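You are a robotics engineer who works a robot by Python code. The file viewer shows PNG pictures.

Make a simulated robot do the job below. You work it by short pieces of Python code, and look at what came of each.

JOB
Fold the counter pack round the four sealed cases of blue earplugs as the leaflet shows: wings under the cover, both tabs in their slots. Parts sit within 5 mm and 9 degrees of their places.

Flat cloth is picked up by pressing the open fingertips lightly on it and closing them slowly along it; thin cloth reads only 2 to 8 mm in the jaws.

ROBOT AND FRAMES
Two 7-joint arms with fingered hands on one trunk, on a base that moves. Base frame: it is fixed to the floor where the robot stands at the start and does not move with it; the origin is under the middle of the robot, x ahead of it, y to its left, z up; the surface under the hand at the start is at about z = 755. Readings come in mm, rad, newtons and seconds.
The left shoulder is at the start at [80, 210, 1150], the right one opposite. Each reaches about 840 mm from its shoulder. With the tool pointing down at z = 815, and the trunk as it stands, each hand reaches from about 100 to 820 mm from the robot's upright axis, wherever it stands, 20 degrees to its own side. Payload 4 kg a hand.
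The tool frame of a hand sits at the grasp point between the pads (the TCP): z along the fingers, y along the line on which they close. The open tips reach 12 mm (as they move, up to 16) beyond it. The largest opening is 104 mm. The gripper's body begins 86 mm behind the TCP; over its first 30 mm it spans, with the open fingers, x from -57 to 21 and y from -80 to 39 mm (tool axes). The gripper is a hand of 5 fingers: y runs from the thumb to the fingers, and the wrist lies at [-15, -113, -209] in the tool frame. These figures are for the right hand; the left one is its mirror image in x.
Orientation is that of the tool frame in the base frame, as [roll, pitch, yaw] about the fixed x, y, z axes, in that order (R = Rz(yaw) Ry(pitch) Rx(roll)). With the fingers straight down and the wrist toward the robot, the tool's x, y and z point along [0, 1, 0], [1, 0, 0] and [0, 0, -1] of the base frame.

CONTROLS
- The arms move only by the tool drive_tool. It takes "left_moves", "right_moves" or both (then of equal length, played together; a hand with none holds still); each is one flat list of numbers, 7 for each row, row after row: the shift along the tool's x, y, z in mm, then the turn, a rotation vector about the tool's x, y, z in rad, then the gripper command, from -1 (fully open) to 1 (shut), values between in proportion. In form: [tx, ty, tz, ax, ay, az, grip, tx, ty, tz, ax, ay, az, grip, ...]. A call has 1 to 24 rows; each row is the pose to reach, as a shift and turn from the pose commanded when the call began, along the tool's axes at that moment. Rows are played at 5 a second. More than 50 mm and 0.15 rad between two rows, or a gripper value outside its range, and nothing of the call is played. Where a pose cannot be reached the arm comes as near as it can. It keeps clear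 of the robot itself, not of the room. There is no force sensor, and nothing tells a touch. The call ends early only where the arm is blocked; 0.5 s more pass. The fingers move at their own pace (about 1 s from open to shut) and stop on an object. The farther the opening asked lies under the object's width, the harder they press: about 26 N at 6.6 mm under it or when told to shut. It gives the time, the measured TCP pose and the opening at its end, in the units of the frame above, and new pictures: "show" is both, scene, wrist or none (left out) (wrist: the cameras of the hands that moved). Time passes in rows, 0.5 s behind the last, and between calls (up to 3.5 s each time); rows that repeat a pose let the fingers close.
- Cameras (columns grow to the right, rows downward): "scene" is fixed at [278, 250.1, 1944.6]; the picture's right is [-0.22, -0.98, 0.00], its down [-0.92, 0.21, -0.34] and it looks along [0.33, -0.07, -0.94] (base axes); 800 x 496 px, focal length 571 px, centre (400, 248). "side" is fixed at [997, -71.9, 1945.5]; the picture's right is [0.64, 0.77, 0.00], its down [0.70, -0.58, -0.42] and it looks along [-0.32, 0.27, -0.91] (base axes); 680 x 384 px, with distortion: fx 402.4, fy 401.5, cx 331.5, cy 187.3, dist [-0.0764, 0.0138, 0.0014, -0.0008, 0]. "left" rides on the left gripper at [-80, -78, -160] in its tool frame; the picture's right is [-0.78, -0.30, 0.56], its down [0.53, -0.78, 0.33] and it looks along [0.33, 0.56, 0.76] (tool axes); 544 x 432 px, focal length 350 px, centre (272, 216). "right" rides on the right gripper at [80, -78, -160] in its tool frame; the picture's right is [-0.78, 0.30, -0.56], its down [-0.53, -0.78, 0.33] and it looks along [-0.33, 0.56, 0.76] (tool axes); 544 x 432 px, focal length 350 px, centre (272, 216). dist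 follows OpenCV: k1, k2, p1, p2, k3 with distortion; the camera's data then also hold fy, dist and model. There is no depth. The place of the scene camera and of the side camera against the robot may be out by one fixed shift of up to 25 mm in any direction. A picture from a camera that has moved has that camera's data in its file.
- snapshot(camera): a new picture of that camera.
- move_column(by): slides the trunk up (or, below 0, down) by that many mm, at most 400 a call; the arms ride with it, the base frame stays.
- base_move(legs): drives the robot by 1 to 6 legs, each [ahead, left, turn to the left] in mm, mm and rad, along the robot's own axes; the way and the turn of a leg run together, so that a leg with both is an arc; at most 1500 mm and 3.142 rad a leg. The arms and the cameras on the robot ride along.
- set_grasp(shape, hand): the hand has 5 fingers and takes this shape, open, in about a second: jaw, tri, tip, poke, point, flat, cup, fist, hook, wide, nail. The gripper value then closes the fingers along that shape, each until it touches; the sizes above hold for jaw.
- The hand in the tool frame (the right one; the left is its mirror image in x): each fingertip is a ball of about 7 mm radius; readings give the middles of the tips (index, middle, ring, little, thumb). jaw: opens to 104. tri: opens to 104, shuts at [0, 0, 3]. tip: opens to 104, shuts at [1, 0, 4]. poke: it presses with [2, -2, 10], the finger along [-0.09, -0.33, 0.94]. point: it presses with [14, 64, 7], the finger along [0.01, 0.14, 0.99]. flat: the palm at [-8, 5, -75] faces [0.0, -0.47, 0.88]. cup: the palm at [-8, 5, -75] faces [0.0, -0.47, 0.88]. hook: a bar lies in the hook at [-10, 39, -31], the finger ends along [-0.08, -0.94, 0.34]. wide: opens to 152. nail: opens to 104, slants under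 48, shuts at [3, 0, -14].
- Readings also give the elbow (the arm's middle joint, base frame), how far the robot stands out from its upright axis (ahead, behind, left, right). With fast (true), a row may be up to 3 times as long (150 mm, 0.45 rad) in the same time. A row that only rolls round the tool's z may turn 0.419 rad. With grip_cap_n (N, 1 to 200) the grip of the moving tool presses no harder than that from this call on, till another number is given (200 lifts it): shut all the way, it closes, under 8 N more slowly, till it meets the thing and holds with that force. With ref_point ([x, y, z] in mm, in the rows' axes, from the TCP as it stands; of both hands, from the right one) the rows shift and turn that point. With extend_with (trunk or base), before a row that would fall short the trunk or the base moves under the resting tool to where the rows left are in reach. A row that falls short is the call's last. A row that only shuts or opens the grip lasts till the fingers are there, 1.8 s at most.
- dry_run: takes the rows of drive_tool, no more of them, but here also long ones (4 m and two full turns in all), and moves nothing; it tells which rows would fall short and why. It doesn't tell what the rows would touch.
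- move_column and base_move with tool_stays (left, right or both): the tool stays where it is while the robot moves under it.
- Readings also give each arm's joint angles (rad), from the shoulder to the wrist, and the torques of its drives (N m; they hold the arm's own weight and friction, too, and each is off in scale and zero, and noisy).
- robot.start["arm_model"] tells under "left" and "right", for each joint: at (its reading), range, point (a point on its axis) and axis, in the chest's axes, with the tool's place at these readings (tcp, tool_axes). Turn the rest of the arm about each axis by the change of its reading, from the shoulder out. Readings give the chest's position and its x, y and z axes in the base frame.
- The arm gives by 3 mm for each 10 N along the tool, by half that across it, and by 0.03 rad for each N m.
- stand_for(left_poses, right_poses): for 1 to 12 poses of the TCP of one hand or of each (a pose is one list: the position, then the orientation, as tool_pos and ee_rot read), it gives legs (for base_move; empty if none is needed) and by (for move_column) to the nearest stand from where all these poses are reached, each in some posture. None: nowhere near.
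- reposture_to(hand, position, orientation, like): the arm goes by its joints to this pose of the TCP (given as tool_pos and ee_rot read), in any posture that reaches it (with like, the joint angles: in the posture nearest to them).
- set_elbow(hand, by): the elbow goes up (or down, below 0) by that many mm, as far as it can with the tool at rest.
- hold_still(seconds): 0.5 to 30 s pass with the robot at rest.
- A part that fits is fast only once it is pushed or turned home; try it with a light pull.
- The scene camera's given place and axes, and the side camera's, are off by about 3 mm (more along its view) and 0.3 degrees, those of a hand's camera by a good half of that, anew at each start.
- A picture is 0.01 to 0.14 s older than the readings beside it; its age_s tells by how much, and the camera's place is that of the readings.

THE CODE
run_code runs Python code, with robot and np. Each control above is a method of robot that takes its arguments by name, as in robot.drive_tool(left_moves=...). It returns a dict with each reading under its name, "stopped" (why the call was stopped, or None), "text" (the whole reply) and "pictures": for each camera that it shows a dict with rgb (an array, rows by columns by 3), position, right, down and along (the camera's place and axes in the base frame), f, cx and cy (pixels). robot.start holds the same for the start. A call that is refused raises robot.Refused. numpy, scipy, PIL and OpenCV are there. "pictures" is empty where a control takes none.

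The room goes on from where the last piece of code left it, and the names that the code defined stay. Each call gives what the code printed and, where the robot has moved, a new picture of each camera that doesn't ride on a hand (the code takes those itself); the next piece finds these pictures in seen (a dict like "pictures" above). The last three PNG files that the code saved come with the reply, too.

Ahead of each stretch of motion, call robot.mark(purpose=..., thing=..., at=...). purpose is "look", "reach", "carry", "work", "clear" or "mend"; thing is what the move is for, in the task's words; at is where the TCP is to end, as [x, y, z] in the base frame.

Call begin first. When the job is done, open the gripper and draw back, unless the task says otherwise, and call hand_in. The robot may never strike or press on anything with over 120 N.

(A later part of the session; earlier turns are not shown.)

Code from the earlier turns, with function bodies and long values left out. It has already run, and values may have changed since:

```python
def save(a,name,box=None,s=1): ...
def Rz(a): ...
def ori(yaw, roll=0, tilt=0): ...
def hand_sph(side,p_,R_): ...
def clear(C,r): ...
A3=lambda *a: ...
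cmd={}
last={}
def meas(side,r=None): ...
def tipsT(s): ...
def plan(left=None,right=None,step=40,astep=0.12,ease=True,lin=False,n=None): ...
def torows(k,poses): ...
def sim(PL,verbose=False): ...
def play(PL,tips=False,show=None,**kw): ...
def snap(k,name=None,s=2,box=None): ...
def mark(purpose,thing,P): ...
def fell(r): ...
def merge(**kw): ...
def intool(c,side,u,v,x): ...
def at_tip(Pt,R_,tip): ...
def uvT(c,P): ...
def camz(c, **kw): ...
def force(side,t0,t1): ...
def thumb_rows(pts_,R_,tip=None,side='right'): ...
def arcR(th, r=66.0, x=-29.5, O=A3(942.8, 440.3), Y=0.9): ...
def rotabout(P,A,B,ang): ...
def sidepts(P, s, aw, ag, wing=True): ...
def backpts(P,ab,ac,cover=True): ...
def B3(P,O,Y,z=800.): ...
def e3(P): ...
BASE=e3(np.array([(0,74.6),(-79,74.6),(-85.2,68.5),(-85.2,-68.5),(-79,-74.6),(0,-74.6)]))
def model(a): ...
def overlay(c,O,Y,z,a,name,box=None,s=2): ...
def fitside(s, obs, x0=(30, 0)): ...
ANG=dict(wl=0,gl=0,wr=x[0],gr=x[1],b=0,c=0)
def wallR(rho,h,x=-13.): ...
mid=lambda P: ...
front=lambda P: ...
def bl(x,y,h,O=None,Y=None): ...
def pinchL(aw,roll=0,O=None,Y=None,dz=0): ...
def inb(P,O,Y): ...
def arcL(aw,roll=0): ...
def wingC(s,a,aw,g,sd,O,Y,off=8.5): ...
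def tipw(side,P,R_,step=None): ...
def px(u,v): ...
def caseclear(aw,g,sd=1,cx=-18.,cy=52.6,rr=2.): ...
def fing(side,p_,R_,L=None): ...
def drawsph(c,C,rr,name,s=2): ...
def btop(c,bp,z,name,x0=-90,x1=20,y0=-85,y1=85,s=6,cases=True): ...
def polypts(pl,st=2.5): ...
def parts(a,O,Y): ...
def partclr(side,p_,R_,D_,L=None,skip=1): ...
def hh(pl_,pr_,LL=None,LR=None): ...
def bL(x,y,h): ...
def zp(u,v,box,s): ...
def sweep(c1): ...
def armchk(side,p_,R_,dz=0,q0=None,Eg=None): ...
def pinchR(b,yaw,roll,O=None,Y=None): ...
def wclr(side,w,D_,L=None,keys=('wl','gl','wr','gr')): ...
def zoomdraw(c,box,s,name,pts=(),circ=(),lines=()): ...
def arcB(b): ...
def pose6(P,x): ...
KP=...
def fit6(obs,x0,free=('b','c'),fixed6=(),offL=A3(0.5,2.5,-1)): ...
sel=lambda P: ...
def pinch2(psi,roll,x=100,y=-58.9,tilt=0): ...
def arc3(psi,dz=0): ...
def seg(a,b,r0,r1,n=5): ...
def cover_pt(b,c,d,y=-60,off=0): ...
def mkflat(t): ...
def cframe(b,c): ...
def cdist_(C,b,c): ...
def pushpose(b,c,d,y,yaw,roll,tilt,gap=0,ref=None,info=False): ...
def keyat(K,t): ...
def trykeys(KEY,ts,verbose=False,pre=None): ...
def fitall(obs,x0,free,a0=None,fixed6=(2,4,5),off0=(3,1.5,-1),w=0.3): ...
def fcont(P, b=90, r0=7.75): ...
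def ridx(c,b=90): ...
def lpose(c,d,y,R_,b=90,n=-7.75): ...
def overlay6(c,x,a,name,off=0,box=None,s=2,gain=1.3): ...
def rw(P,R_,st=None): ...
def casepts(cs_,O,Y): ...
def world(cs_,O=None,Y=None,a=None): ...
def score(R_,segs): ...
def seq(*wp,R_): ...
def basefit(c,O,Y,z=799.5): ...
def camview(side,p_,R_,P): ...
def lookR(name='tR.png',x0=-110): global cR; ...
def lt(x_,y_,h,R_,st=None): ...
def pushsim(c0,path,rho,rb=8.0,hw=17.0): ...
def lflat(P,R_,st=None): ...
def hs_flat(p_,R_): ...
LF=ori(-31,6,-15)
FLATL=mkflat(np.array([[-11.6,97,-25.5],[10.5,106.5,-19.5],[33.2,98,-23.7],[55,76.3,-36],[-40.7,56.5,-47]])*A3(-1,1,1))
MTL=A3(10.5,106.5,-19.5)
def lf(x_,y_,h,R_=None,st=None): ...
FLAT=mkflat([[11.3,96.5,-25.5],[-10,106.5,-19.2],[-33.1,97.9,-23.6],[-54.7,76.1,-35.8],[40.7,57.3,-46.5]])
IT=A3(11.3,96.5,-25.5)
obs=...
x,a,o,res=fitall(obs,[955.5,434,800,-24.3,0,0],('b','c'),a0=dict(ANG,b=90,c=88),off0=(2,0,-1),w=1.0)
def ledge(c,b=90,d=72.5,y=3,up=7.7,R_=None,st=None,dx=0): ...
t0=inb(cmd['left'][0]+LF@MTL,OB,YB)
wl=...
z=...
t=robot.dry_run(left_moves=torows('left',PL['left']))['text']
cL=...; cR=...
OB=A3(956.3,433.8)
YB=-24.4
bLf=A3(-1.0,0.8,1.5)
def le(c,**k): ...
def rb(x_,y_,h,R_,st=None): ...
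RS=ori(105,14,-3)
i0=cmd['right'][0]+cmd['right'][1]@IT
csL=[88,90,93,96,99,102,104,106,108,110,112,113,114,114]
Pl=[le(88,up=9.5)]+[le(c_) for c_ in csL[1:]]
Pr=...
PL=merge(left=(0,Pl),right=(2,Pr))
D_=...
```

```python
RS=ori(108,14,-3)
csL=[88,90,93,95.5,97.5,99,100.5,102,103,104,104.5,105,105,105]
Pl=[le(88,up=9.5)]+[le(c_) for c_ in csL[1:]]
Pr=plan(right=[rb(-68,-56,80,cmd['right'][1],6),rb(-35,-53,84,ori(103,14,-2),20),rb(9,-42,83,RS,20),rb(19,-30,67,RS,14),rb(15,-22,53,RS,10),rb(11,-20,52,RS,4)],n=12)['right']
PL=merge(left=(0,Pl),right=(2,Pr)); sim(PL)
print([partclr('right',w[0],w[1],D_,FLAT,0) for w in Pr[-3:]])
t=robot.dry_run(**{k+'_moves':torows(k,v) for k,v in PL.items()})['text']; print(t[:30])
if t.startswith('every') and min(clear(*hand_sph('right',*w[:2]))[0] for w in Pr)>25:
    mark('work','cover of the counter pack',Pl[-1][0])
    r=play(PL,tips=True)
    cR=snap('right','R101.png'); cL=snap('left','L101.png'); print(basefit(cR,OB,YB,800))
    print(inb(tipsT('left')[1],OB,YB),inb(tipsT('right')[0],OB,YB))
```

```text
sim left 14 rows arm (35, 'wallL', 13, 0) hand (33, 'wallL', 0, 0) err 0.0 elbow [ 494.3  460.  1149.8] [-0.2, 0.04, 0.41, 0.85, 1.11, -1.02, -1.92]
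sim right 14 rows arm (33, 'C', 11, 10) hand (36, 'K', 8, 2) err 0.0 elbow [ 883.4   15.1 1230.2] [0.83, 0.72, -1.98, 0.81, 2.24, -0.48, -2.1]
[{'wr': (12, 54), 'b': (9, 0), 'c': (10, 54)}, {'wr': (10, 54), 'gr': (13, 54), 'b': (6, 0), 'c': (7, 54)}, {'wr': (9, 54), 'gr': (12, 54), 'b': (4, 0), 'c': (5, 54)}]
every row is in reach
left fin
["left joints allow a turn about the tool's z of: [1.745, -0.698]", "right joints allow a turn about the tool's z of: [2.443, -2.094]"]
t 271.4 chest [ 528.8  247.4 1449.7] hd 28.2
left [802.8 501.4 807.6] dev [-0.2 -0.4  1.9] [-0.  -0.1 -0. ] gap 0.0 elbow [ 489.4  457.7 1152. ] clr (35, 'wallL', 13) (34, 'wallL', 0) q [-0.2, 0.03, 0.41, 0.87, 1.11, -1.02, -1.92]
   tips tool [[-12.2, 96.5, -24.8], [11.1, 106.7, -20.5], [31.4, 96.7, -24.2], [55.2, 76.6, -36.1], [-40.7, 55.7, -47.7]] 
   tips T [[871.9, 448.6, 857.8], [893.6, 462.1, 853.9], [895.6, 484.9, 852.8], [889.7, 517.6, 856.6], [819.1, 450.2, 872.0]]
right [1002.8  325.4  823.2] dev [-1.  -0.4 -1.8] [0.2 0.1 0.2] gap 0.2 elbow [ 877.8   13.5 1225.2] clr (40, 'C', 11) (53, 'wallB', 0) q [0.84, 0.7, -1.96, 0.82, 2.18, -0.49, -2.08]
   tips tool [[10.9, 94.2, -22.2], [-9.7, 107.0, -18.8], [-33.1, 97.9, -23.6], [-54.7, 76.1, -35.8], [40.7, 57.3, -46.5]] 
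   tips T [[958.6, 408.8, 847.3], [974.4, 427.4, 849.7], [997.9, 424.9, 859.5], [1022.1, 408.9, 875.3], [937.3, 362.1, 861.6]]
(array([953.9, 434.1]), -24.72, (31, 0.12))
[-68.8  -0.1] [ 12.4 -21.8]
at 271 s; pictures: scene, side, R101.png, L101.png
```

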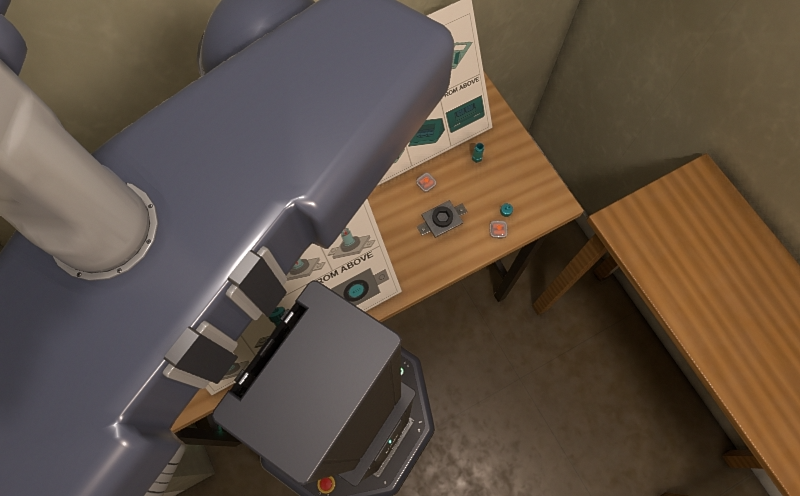

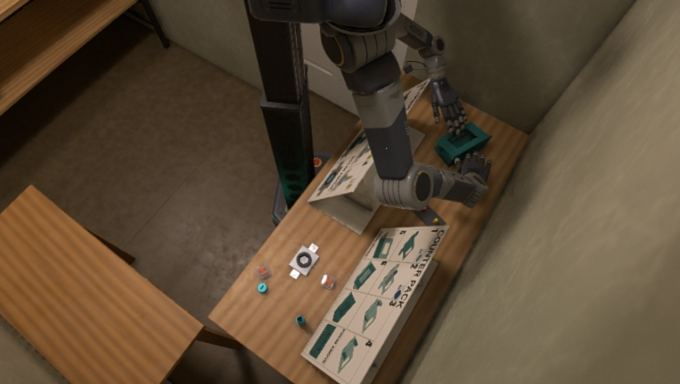

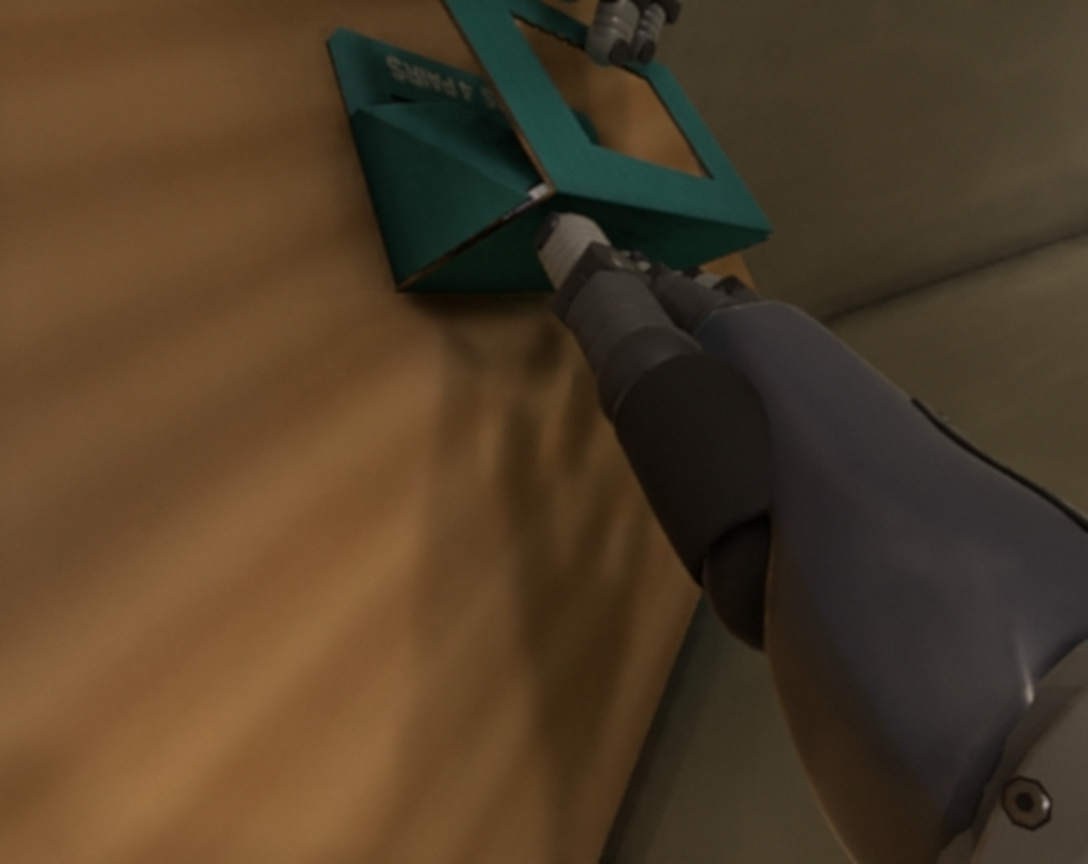

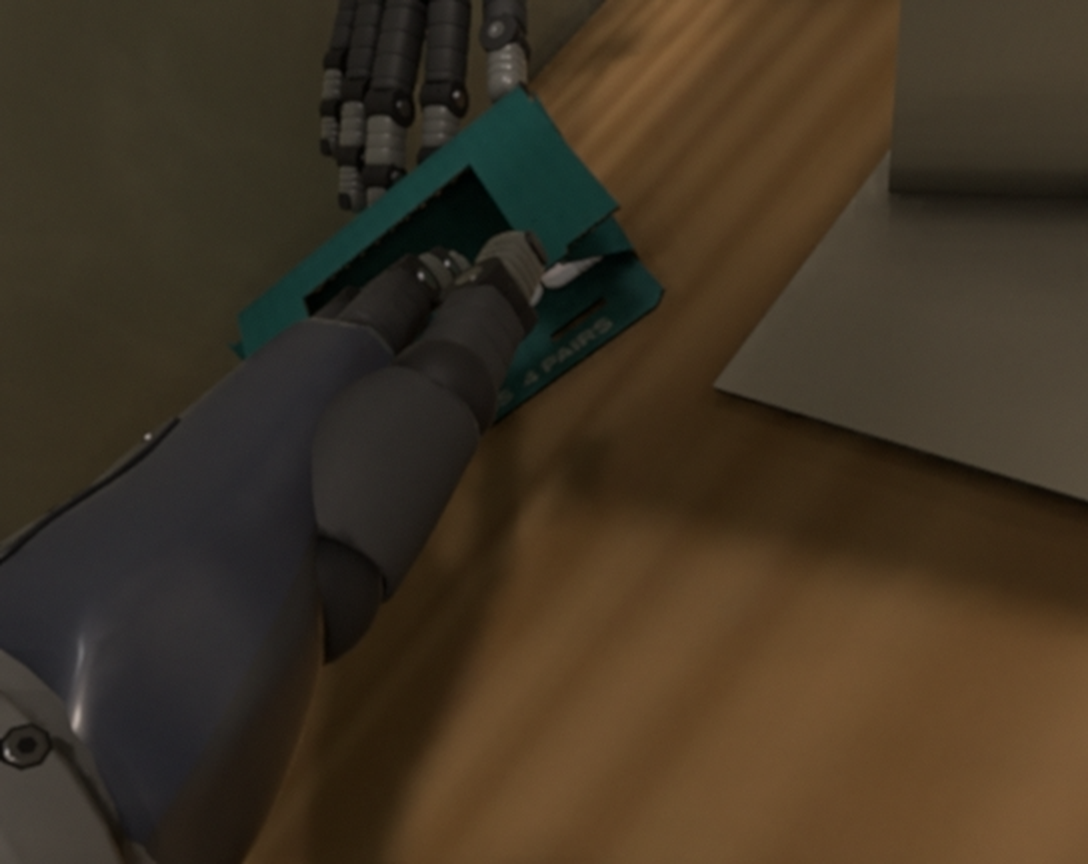

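```python
obs=[('R',cR,'hR',px(396,291)),('R',cR,'tR',px(556,192)),('R',cR,'tL',px(772,233)),('R',cR,'wnR',px(592,143)),('R',cR,'wnL',px(714,179)),('R',cR,'wfR',px(513,15)),('R',cR,'rtop',px(525,197)),('R',cR,'sRfr',px(388,95)),
('L',cL,'cR',px(619,206)),('L',cL,'tR',px(524,85)),('L',cL,'tL',px(238,315)),('L',cL,'wnR',px(470,166)),('L',cL,'wnL',px(304,298)),('L',cL,'sRfr',px(611,303)),('L',cL,'sRbl',px(549,336)),('L',cL,'ltop',px(231,347))]
x,a,o,res=fitall(obs,[954,434,800,-24.6,0,0],('b','c','wr','wl'),a0=dict(ANG,b=89,c=104),off0=(2,0,-1),w=1.0); print(x,a,o,res)
overlay6(cR,x,a,'ovR.png',box=(150,0,400,160),s=4.5,gain=1.8); overlay6(cL,x,a,'ovL.png',o,box=(100,20,350,220),s=4.5,gain=1.8)
OBn,YBn=x[:2].copy(),x[3]
print(inb(tipsT('left')[1],OBn,YBn),tipsT('left')[1][2],inb(meas('right')[0]+meas('right')[1]@IT,OBn,YBn))
```

```text
[954.3 434.1 800.  -24.7   0.    0. ] {'wl': 75.4, 'gl': 74.9, 'wr': 84.1, 'gr': 71.7, 'b': 90.7, 'c': 103.7} [ 2.5  0.8 -2.2] [1.9 0.5 0.6 2.1 1.3 4.1 0.1 0.8 0.5 2.3 0.7 2.  1.3 0.4 1.1 2.2]
[-66.9   0.1] 853.9281188275302 [ 12.1 -20.4]
at 271 s; pictures: ovR.png, ovL.png
```

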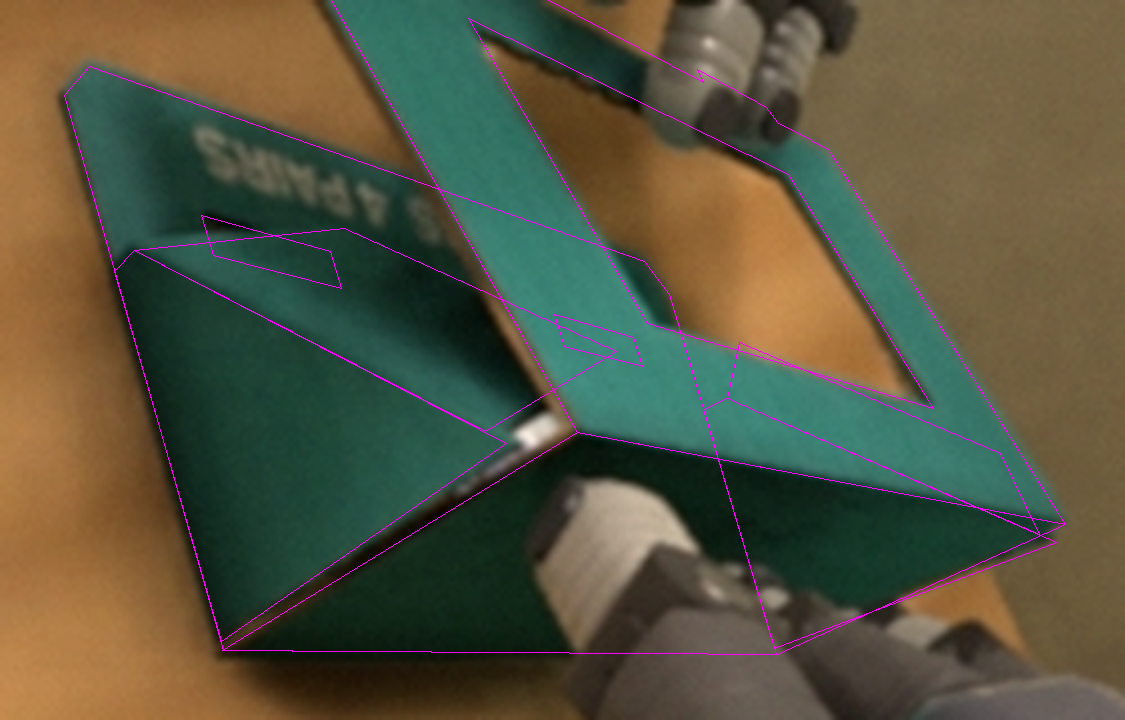

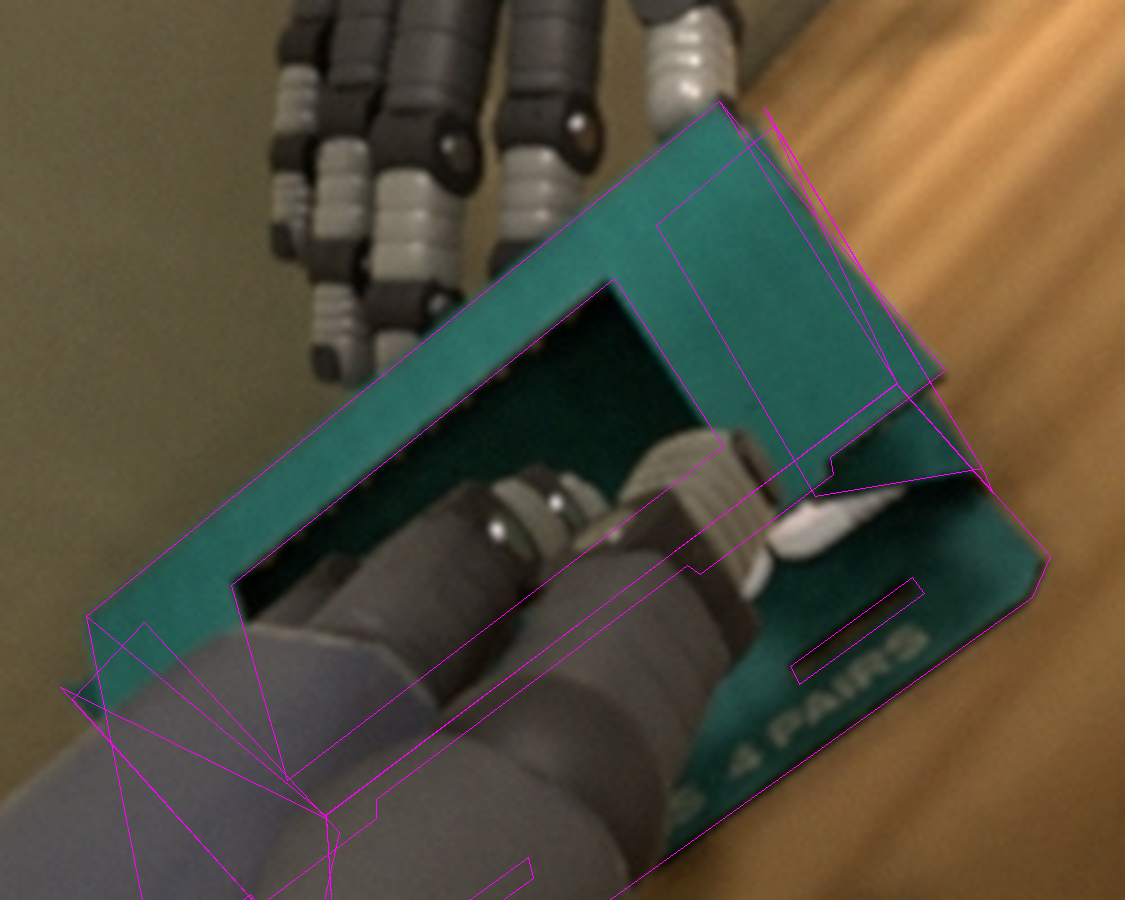

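```python
Pl=[le(c_) for c_ in (106.5,109.5,113.5,117.5,121.5,124.5,127,128.5)]
pr=cmd['right'][0]+Rz(YB)@A3(-2.5,0,1.5)
PL=merge(left=(0,Pl),right=(0,[(cmd['right'][0]+(pr-cmd['right'][0])*f,RS,-1.0) for f in (0.4,0.8,1)])); sim(PL)
t=robot.dry_run(**{k+'_moves':torows(k,v) for k,v in PL.items()})['text']; print(t[:30])
if t.startswith('every'):
    mark('work','cover of the counter pack',le(136)[0])
    r=play(PL,tips=True)
    cR=snap('right'); cL=snap('left'); print(basefit(cR,OBn,YBn,800))
    def bright(c,name,box,s,gain=1.7): save(np.clip(np.asarray(c['rgb'])*gain,0,255),name,box,s)
    bright(cR,'R102.png',(150,0,400,160),4.5); bright(cL,'L102.png',(100,20,350,220),4.5)
    print(inb(tipsT('left')[1],OBn,YBn),inb(tipsT('right')[0],OBn,YBn))
```

```text
sim left 8 rows arm (36, 'wallL', 13, 0) hand (34, 'wallL', 0, 0) err 0.0 elbow [ 522.2  468.8 1150.1] [-0.17, 0.14, 0.42, 0.65, 1.13, -0.97, -2.04]
sim right 8 rows arm (39, 'C', 11, 0) hand (53, 'wallB', 0, 0) err 0.0 elbow [ 880.    12.3 1227.6] [0.85, 0.71, -1.97, 0.83, 2.18, -0.48, -2.06]
every row is in reach
left fin
["left joints allow a turn about the tool's z of: [0.873, -0.698]", "right joints allow a turn about the tool's z of: [2.443, -2.094]"]
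t 273.5 chest [ 530.   247.7 1449. ] hd 28.2
left [814.4 496.3 780.5] dev [-0.7 -0.   1.2] [-0.  -0.1 -0. ] gap 0.0 elbow [ 518.1  467.3 1152.8] clr (42, 'wallL', 13) (39, 'wallL', 0) q [-0.18, 0.12, 0.42, 0.67, 1.13, -0.97, -2.04]
   tips tool [[-12.2, 96.5, -24.8], [11.3, 106.6, -21.9], [32.4, 97.9, -25.4], [55.2, 76.6, -36.1], [-40.7, 55.7, -47.7]] 
   tips T [[883.5, 443.5, 830.7], [904.9, 457.6, 828.1], [908.5, 480.4, 827.1], [901.3, 512.5, 829.5], [830.6, 445.1, 844.9]]
right [999.2 326.8 825. ] dev [-2.3  0.  -1.5] [0.2 0.1 0.2] gap 0.2 elbow [ 877.8   10.3 1227.3] clr (40, 'C', 11) (56, 'wallB', 0) q [0.85, 0.71, -1.97, 0.84, 2.17, -0.48, -2.06]
   tips tool [[10.9, 94.2, -22.2], [-9.7, 107.0, -18.8], [-33.1, 97.9, -23.6], [-54.7, 76.1, -35.8], [40.7, 57.3, -46.5]] 
   tips T [[955.0, 410.2, 849.1], [970.9, 428.8, 851.5], [994.3, 426.3, 861.3], [1018.5, 410.3, 877.1], [933.8, 363.5, 863.4]]
(array([954.9, 434. ]), -24.55, (38, 0.1))
[-54.7   0.7] [ 10.6 -21.4]
at 273 s; pictures: scene, side, R102.png, L102.png
```

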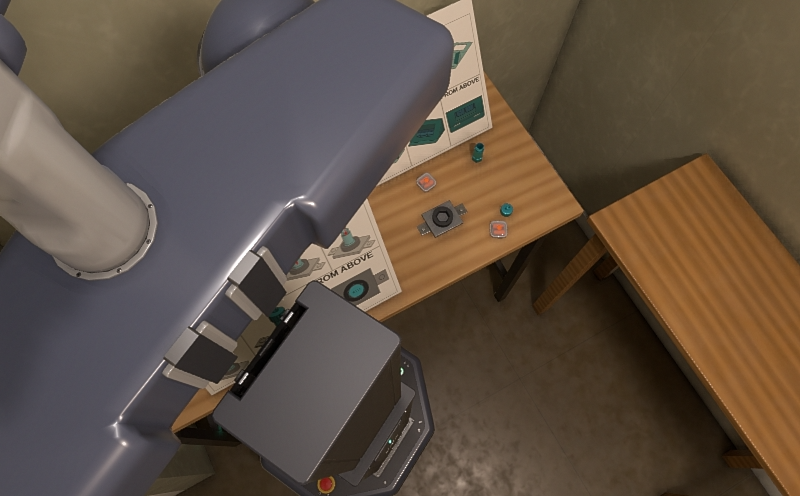

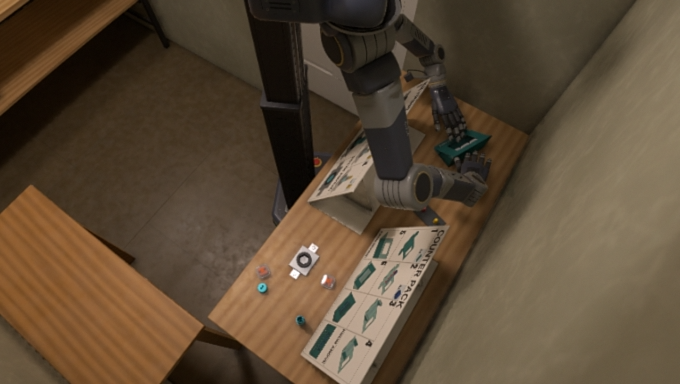

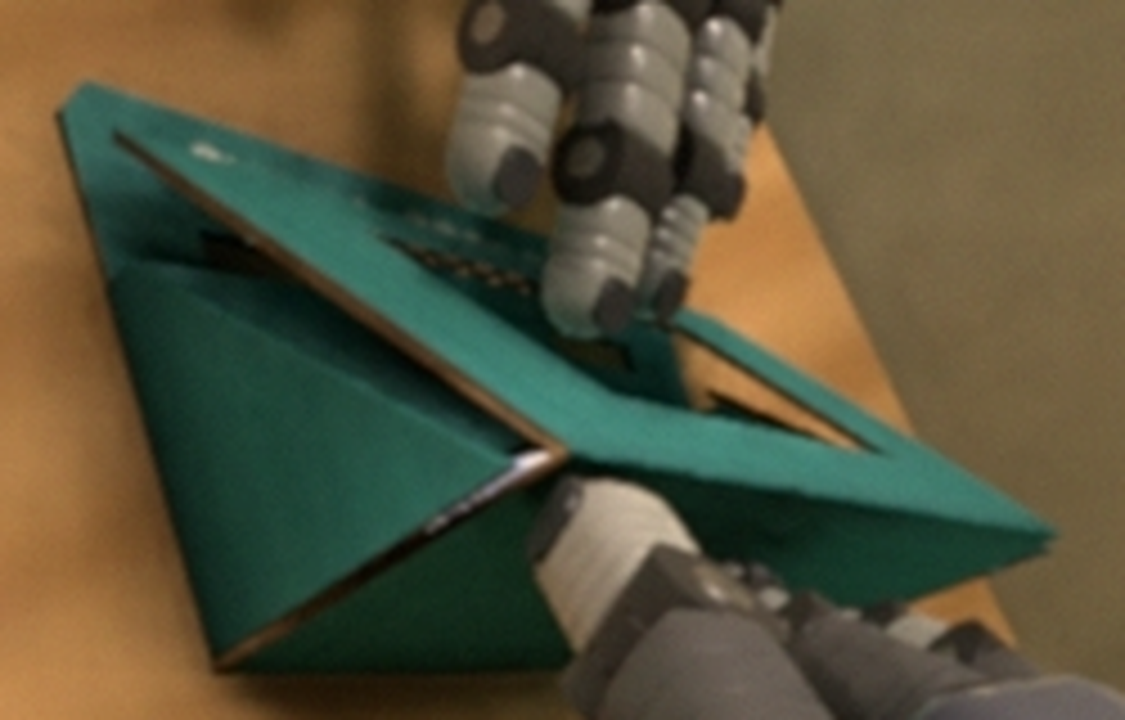

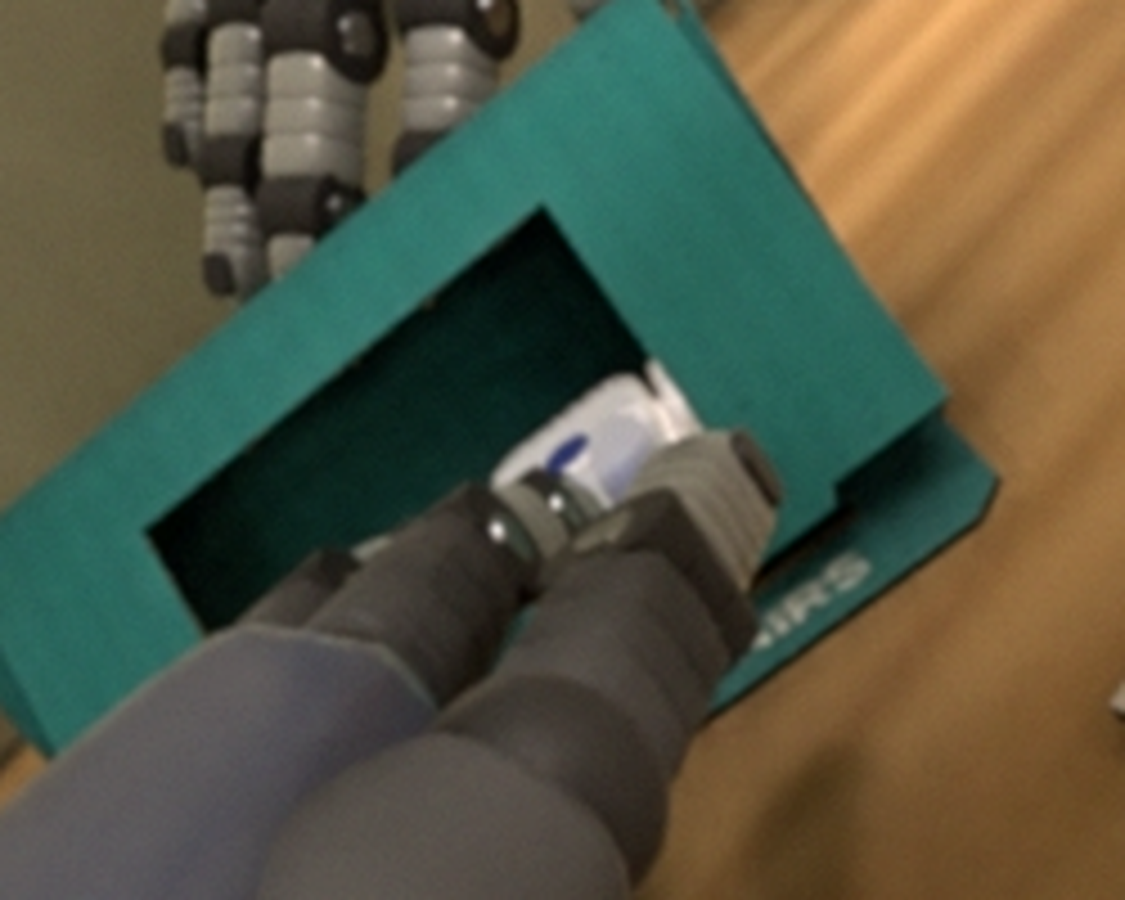

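```python
KP['bFR1']=lambda a:BASE[np.argmin(np.abs(BASE[:,0]+85.2)*3+np.abs(BASE[:,1]+69))]
KP['bFR2']=lambda a:BASE[np.argmin(np.abs(BASE[:,0]+80)+np.abs(BASE[:,1]+74.6)*3)]
print(KP['bFR1'](ANG),KP['bFR2'](ANG))
zR=lambda u,v:(150+u/4.5-0.5,v/4.5-0.5); zL=lambda u,v:(100+u/4.5-0.5,20+v/4.5-0.5)
obs=[('R',cR,'hR',zR(217,670)),('R',cR,'tR',zR(566,457)),('R',cR,'tL',zR(1057,535)),('R',cR,'cR',zR(113,135)),('R',cR,'wfR',zR(380,237)),('R',cR,'wnL',zR(885,455)),('R',cR,'bFR1',zR(84,82)),('R',cR,'bFR2',zR(57,114)),('R',cR,'sRfr',zR(200,231)),
('L',cL,'cR',zL(948,396)),('L',cL,'wnR',zL(543,205)),('L',cL,'wnL',zL(145,531)),('L',cL,'bFR2',zL(1000,480)),('L',cL,'bFR1',zL(983,521))]
x,a,o,res=fitall(obs,[954,434,800,-24.6,0,0],('b','c'),a0=dict(ANG,b=90,c=126,gl=85,gr=85,wl=80),off0=(2,0,-1),w=1.0); print(x,a,o,res)
overlay6(cR,x,a,'ovR.png',box=(150,0,400,160),s=4.5,gain=1.8); overlay6(cL,x,a,'ovL.png',o,box=(100,20,350,220),s=4.5,gain=1.8)
print('tab tip',backpts(A3(155.3,0,0),a['b'],a['c']),'edge',backpts(A3(152,0,0),a['b'],a['c']),'inner',backpts(A3(136,0,0),a['b'],a['c']))
```

```text
[-85.2 -68.5   0. ] [-79.  -74.6   0. ]
[954.7 433.9 800.  -24.4   0.    0. ] {'wl': 80, 'gl': 85, 'wr': 86.0, 'gr': 85, 'b': 90.5, 'c': 127.4} [ 1.7  1.7 -1.8] [0.7 1.5 0.4 0.4 5.  2.6 0.1 0.5 0.9 0.7 1.3 1.3 2.5 2.2]
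tab tip [[-73.    0.    7.1]] edge [[-70.4   0.    9.1]] inner [[-57.8   0.   19. ]]
at 273 s; pictures: ovR.png, ovL.png
```

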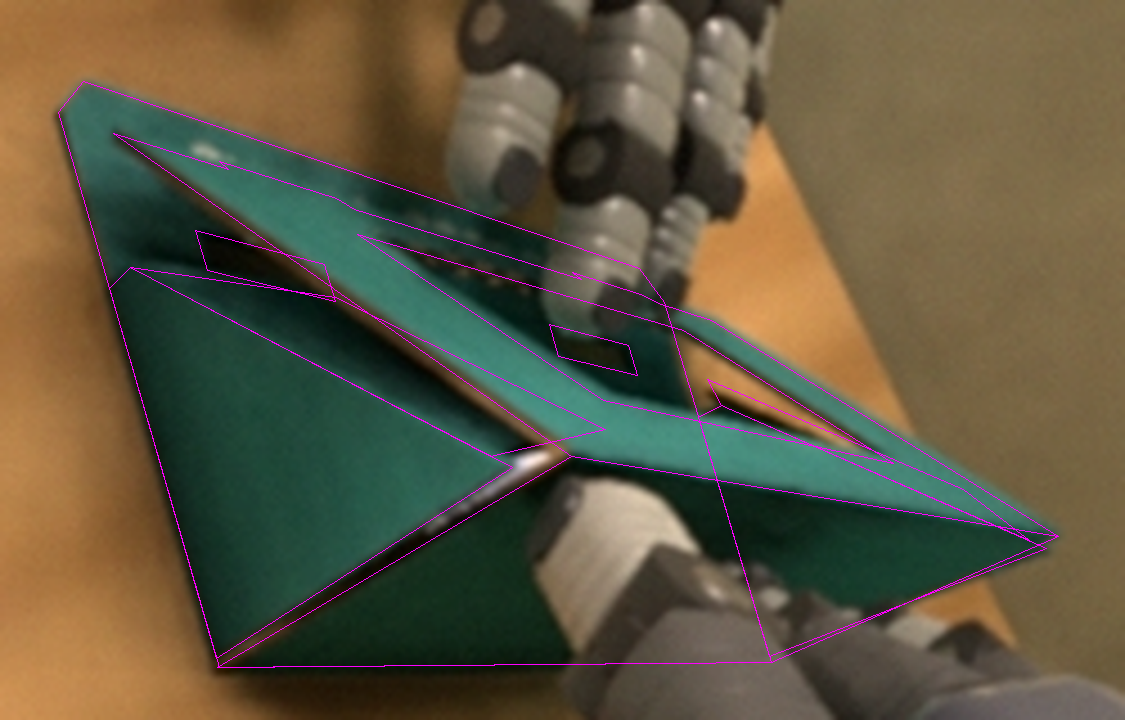

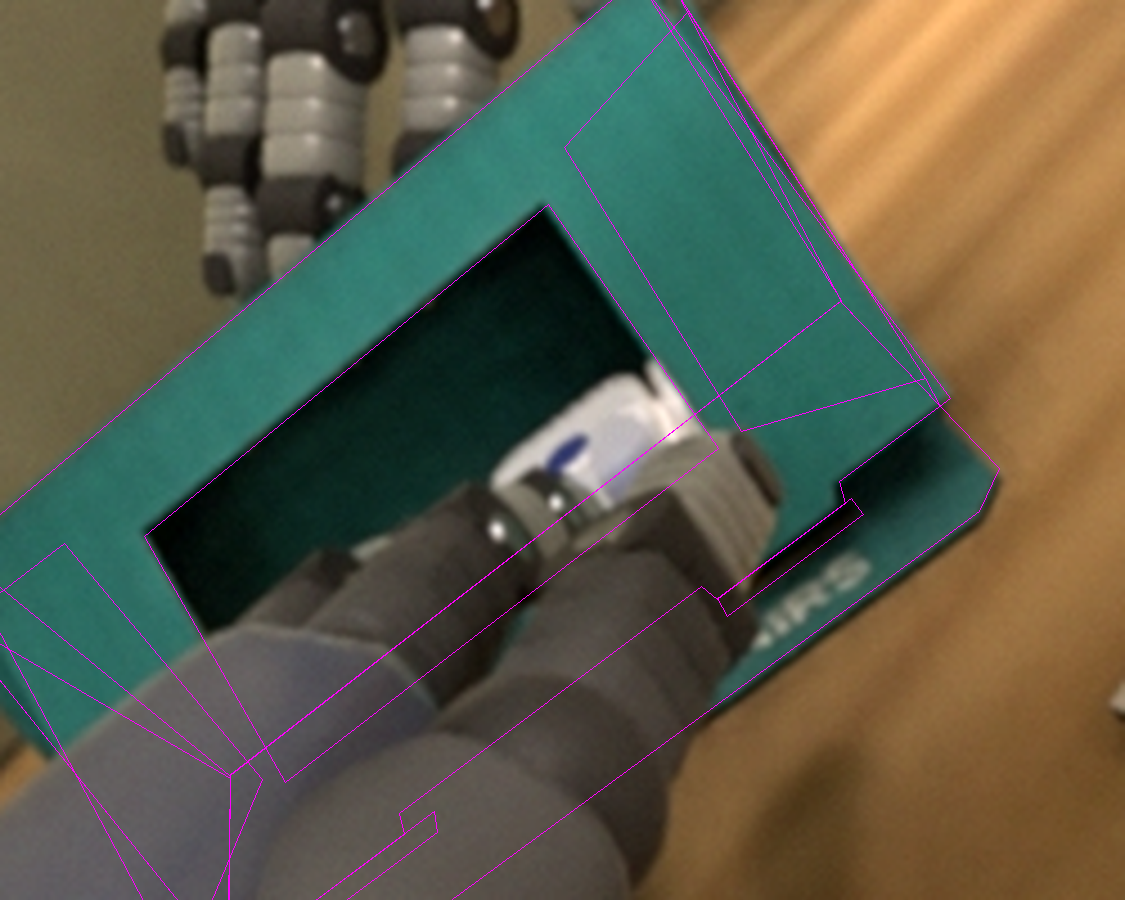

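```python
tq1=np.array(last['r']['left_joint torques'])
Pl=[le(c_) for c_ in (130,132,133.8,135.4,136.8,137.8,138.2)]
t=robot.dry_run(left_moves=torows('left',Pl))['text']; print(t[:30])
r=play({'left':Pl},tips=True); print('force',force('left',tq1,r['left_joint torques']))
cR=snap('right'); cL=snap('left'); print(basefit(cR,OBn,YBn,800))
bright(cR,'R103.png',(150,0,400,160),4.5); bright(cL,'L103.png',(100,20,350,220),4.5)
print(inb(tipsT('left')[1],OBn,YBn),inb(tipsT('left')[2],OBn,YBn))
```

```text
every row is in reach
left fin
["left joints allow a turn about the tool's z of: [0.524, -0.873]"]
t 275.4 chest [ 529.4  247.4 1449.1] hd 28.2
left [821.7 493.4 772.2] dev [-1.1  0.6  1.8] [-0.3 -0.7  0.2] gap 0.0 elbow [ 531.2  470.1 1149. ] clr (44, 'wallL', 13) (42, 'K', 8) q [-0.16, 0.17, 0.43, 0.57, 1.15, -0.95, -2.11]
   tips tool [[-12.2, 96.5, -24.8], [10.1, 107.5, -20.0], [32.1, 96.7, -24.6], [55.2, 76.6, -36.1], [-40.7, 55.7, -47.7]] 
   tips T [[890.4, 441.2, 823.4], [912.3, 453.4, 819.6], [914.3, 478.2, 818.9], [907.9, 510.1, 822.2], [837.4, 442.5, 837.0]]
force [-3.5  0.8  5.4]
(array([955.2, 431.6]), -26.86, (28, 0.08))
[-46.3  -0. ] [-54.9  23.4]
at 275 s; pictures: scene, side, R103.png, L103.png
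```

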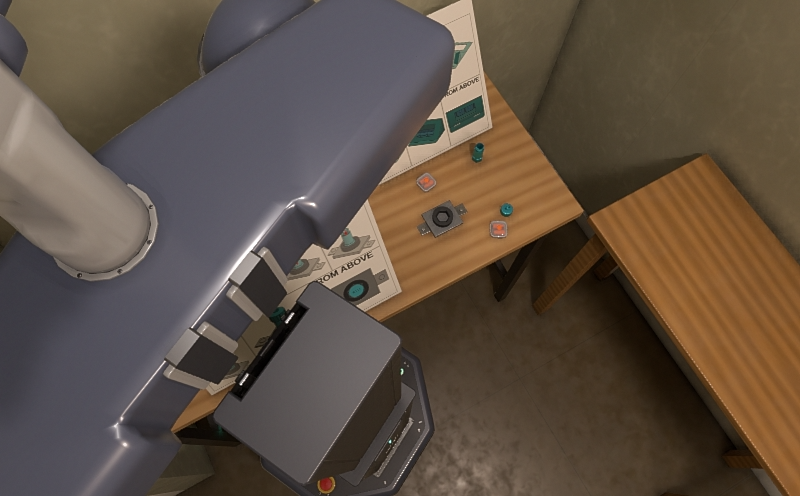

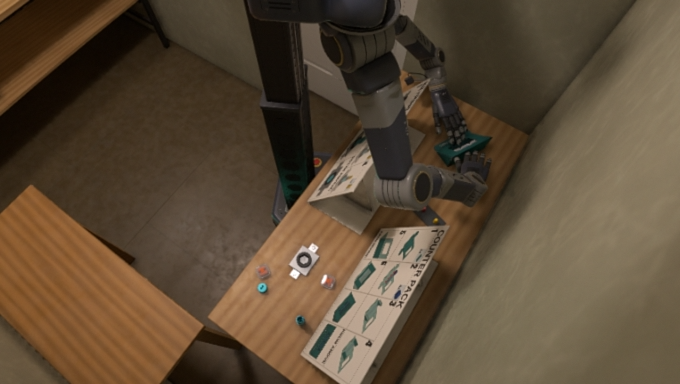

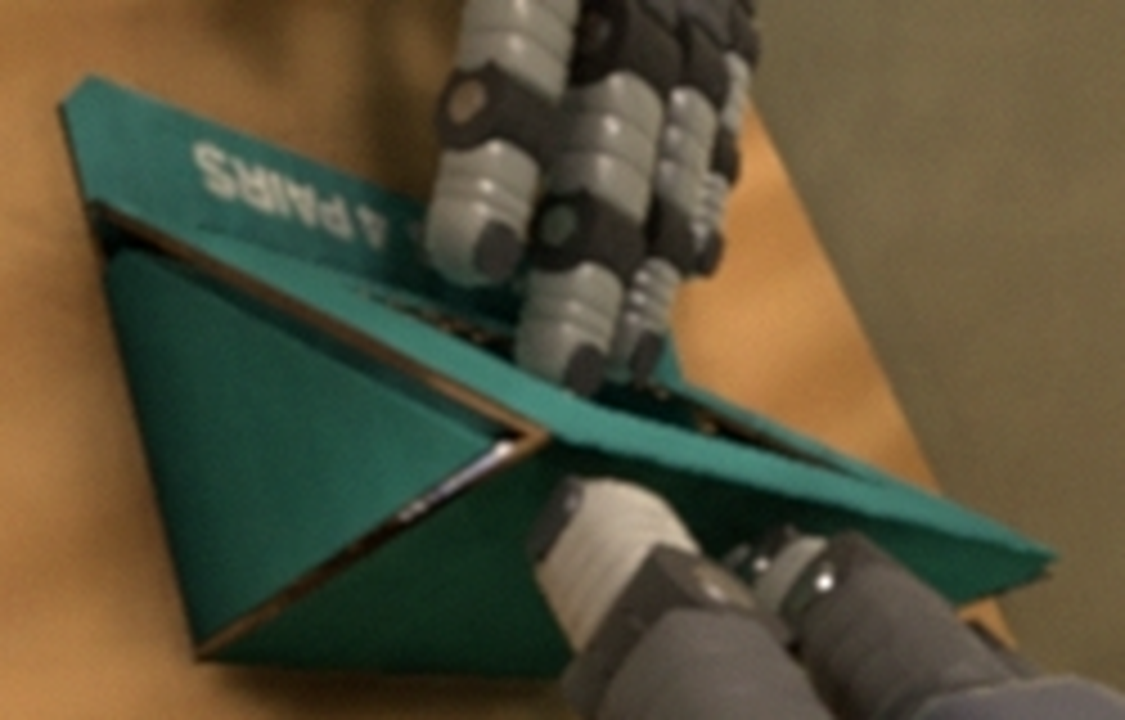

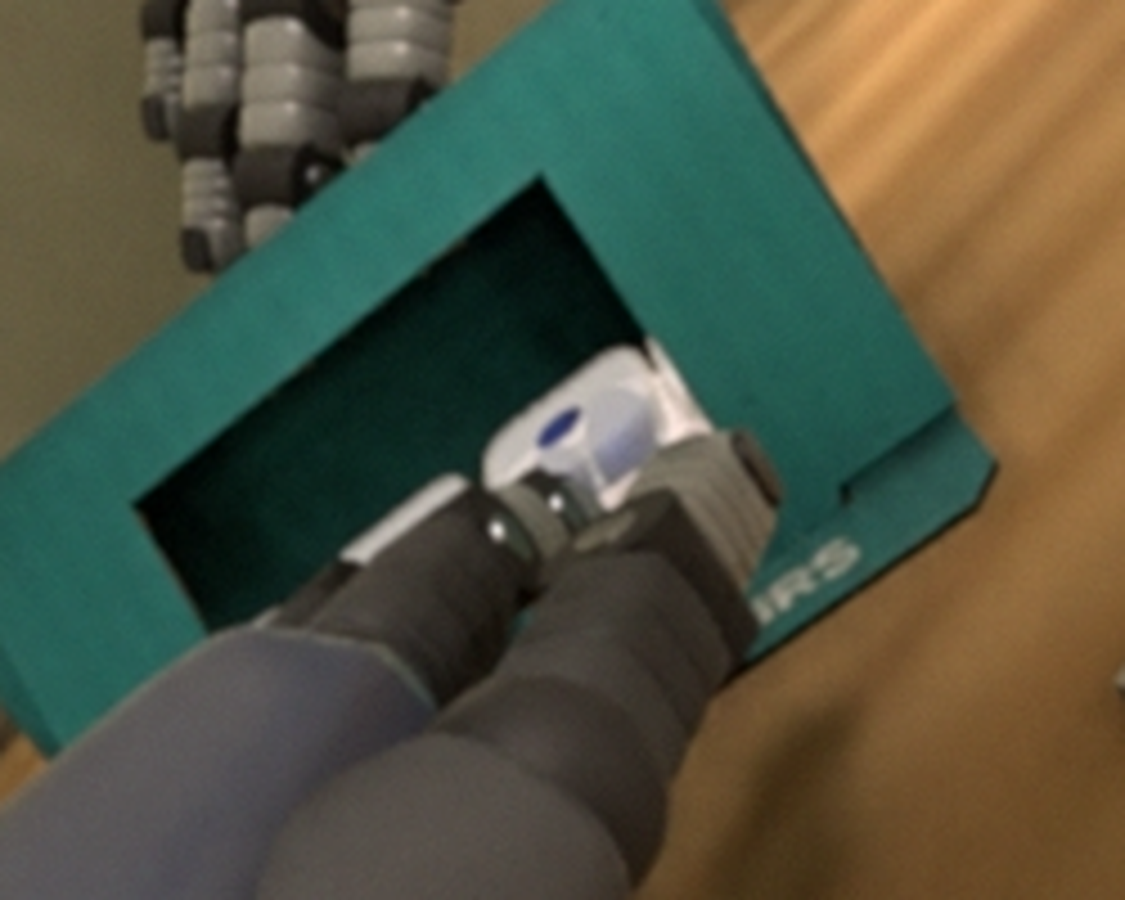

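```python
print(last['r']['right_fingertips'])
def avgsnap(k,n=6):
    cs_=[snap(k) for _ in range(n)]; c=dict(cs_[0]); c['rgb']=np.mean([np.asarray(q['rgb'],float) for q in cs_],0); return c
cRa=avgsnap('right'); cLa=avgsnap('left'); print(np.abs(cRa['rgb']-cR['rgb']).mean())
bright(cRa,'zR.png',(158,10,258,90),11,2.0); bright(cLa,'zL.png',(255,90,335,170),12,2.2)
```

```text
[[11.2, 95.6, -23.2], [-9.7, 107.0, -18.8], [-33.1, 97.9, -23.6], [-54.7, 76.1, -35.8], [40.7, 57.3, -46.5]]
4.019813037097554
at 275 s; pictures: zR.png, zL.png
```

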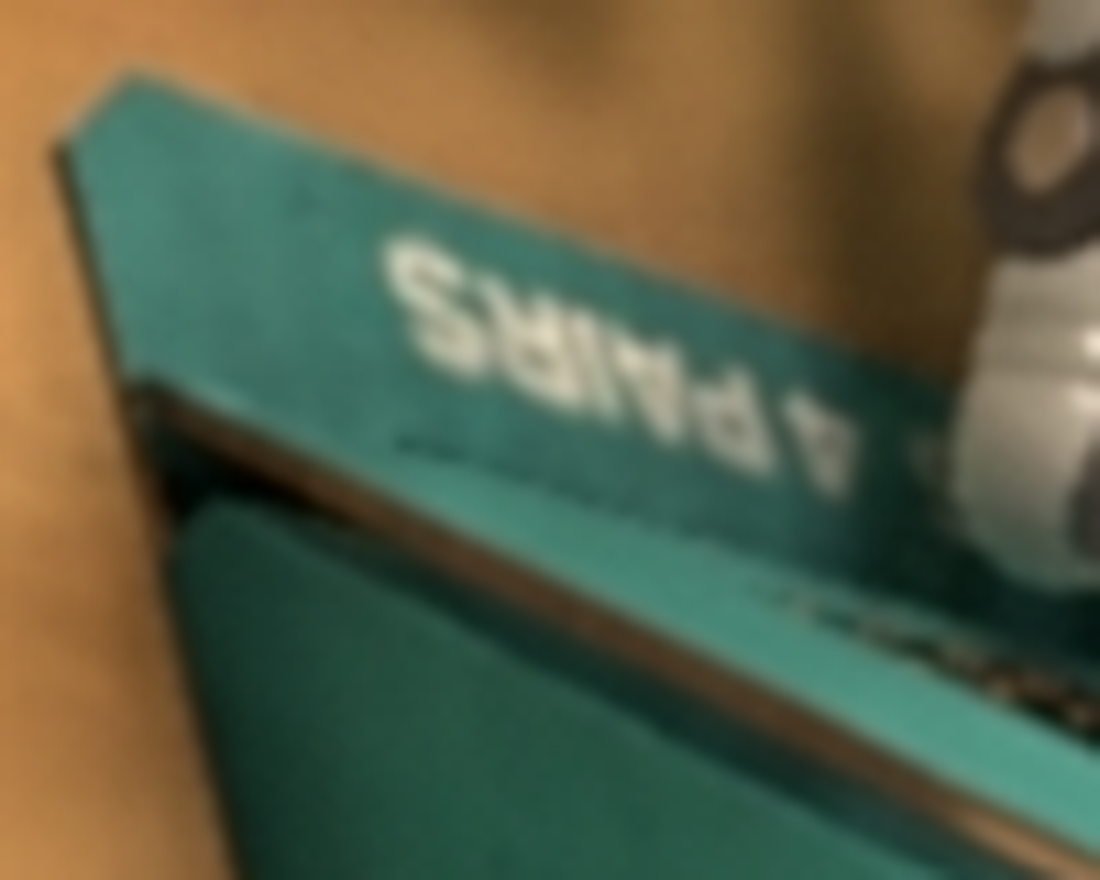

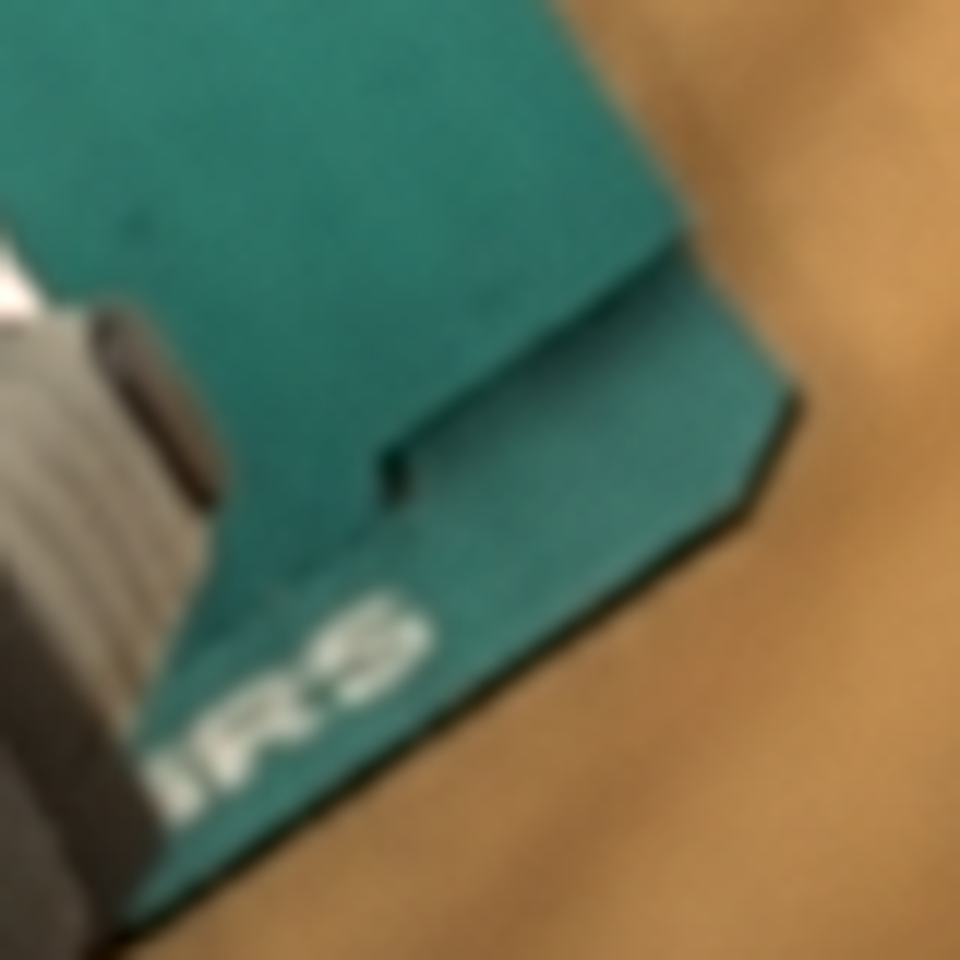

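```python
pL=cmd['left'][0].copy(); dv=Rz(YB)@A3(-0.8,0,-2.5)
mark('work','tabs of the counter pack',pL+dv)
r=play({'left':[(pL+dv*0.5,LF,-1.0),(pL+dv,LF,-1.0)]},tips=True); print('force',force('left',tq1,r['left_joint torques']))
r=robot.hold_still(seconds=3.0); last['r']=r
cRa=avgsnap('right',3); cLa=avgsnap('left',3)
bright(cRa,'zR.png',(150,0,400,160),4.5,1.8); bright(cLa,'zL.png',(255,90,335,170),12,2.2); bright(cLa,'L104.png',(50,0,350,230),3.8,1.8)
```

```text
["left joints allow a turn about the tool's z of: [0.524, -0.873]"]
t 276.2 chest [ 527.7  246.9 1449.4] hd 28.2
left [821.9 495.  769.5] dev [-0.1  1.9  1.6] [-0.3 -1.   0.1] gap 0.0 elbow [ 533.2  471.7 1152.1] clr (43, 'wallL', 13) (40, 'wallL', 0) q [-0.15, 0.18, 0.44, 0.55, 1.15, -0.96, -2.12]
   tips tool [[-12.2, 96.5, -24.8], [9.8, 106.8, -21.4], [31.8, 97.8, -25.6], [55.2, 76.6, -36.1], [-40.7, 55.7, -47.7]] 
   tips T [[890.3, 442.6, 821.0], [911.2, 455.2, 818.5], [914.8, 479.0, 817.9], [908.0, 511.5, 819.9], [837.2, 444.1, 834.4]]
force [-4.7 -0.6  9.3]
at 279 s; pictures: scene, side, zR.png, zL.png, L104.png
```

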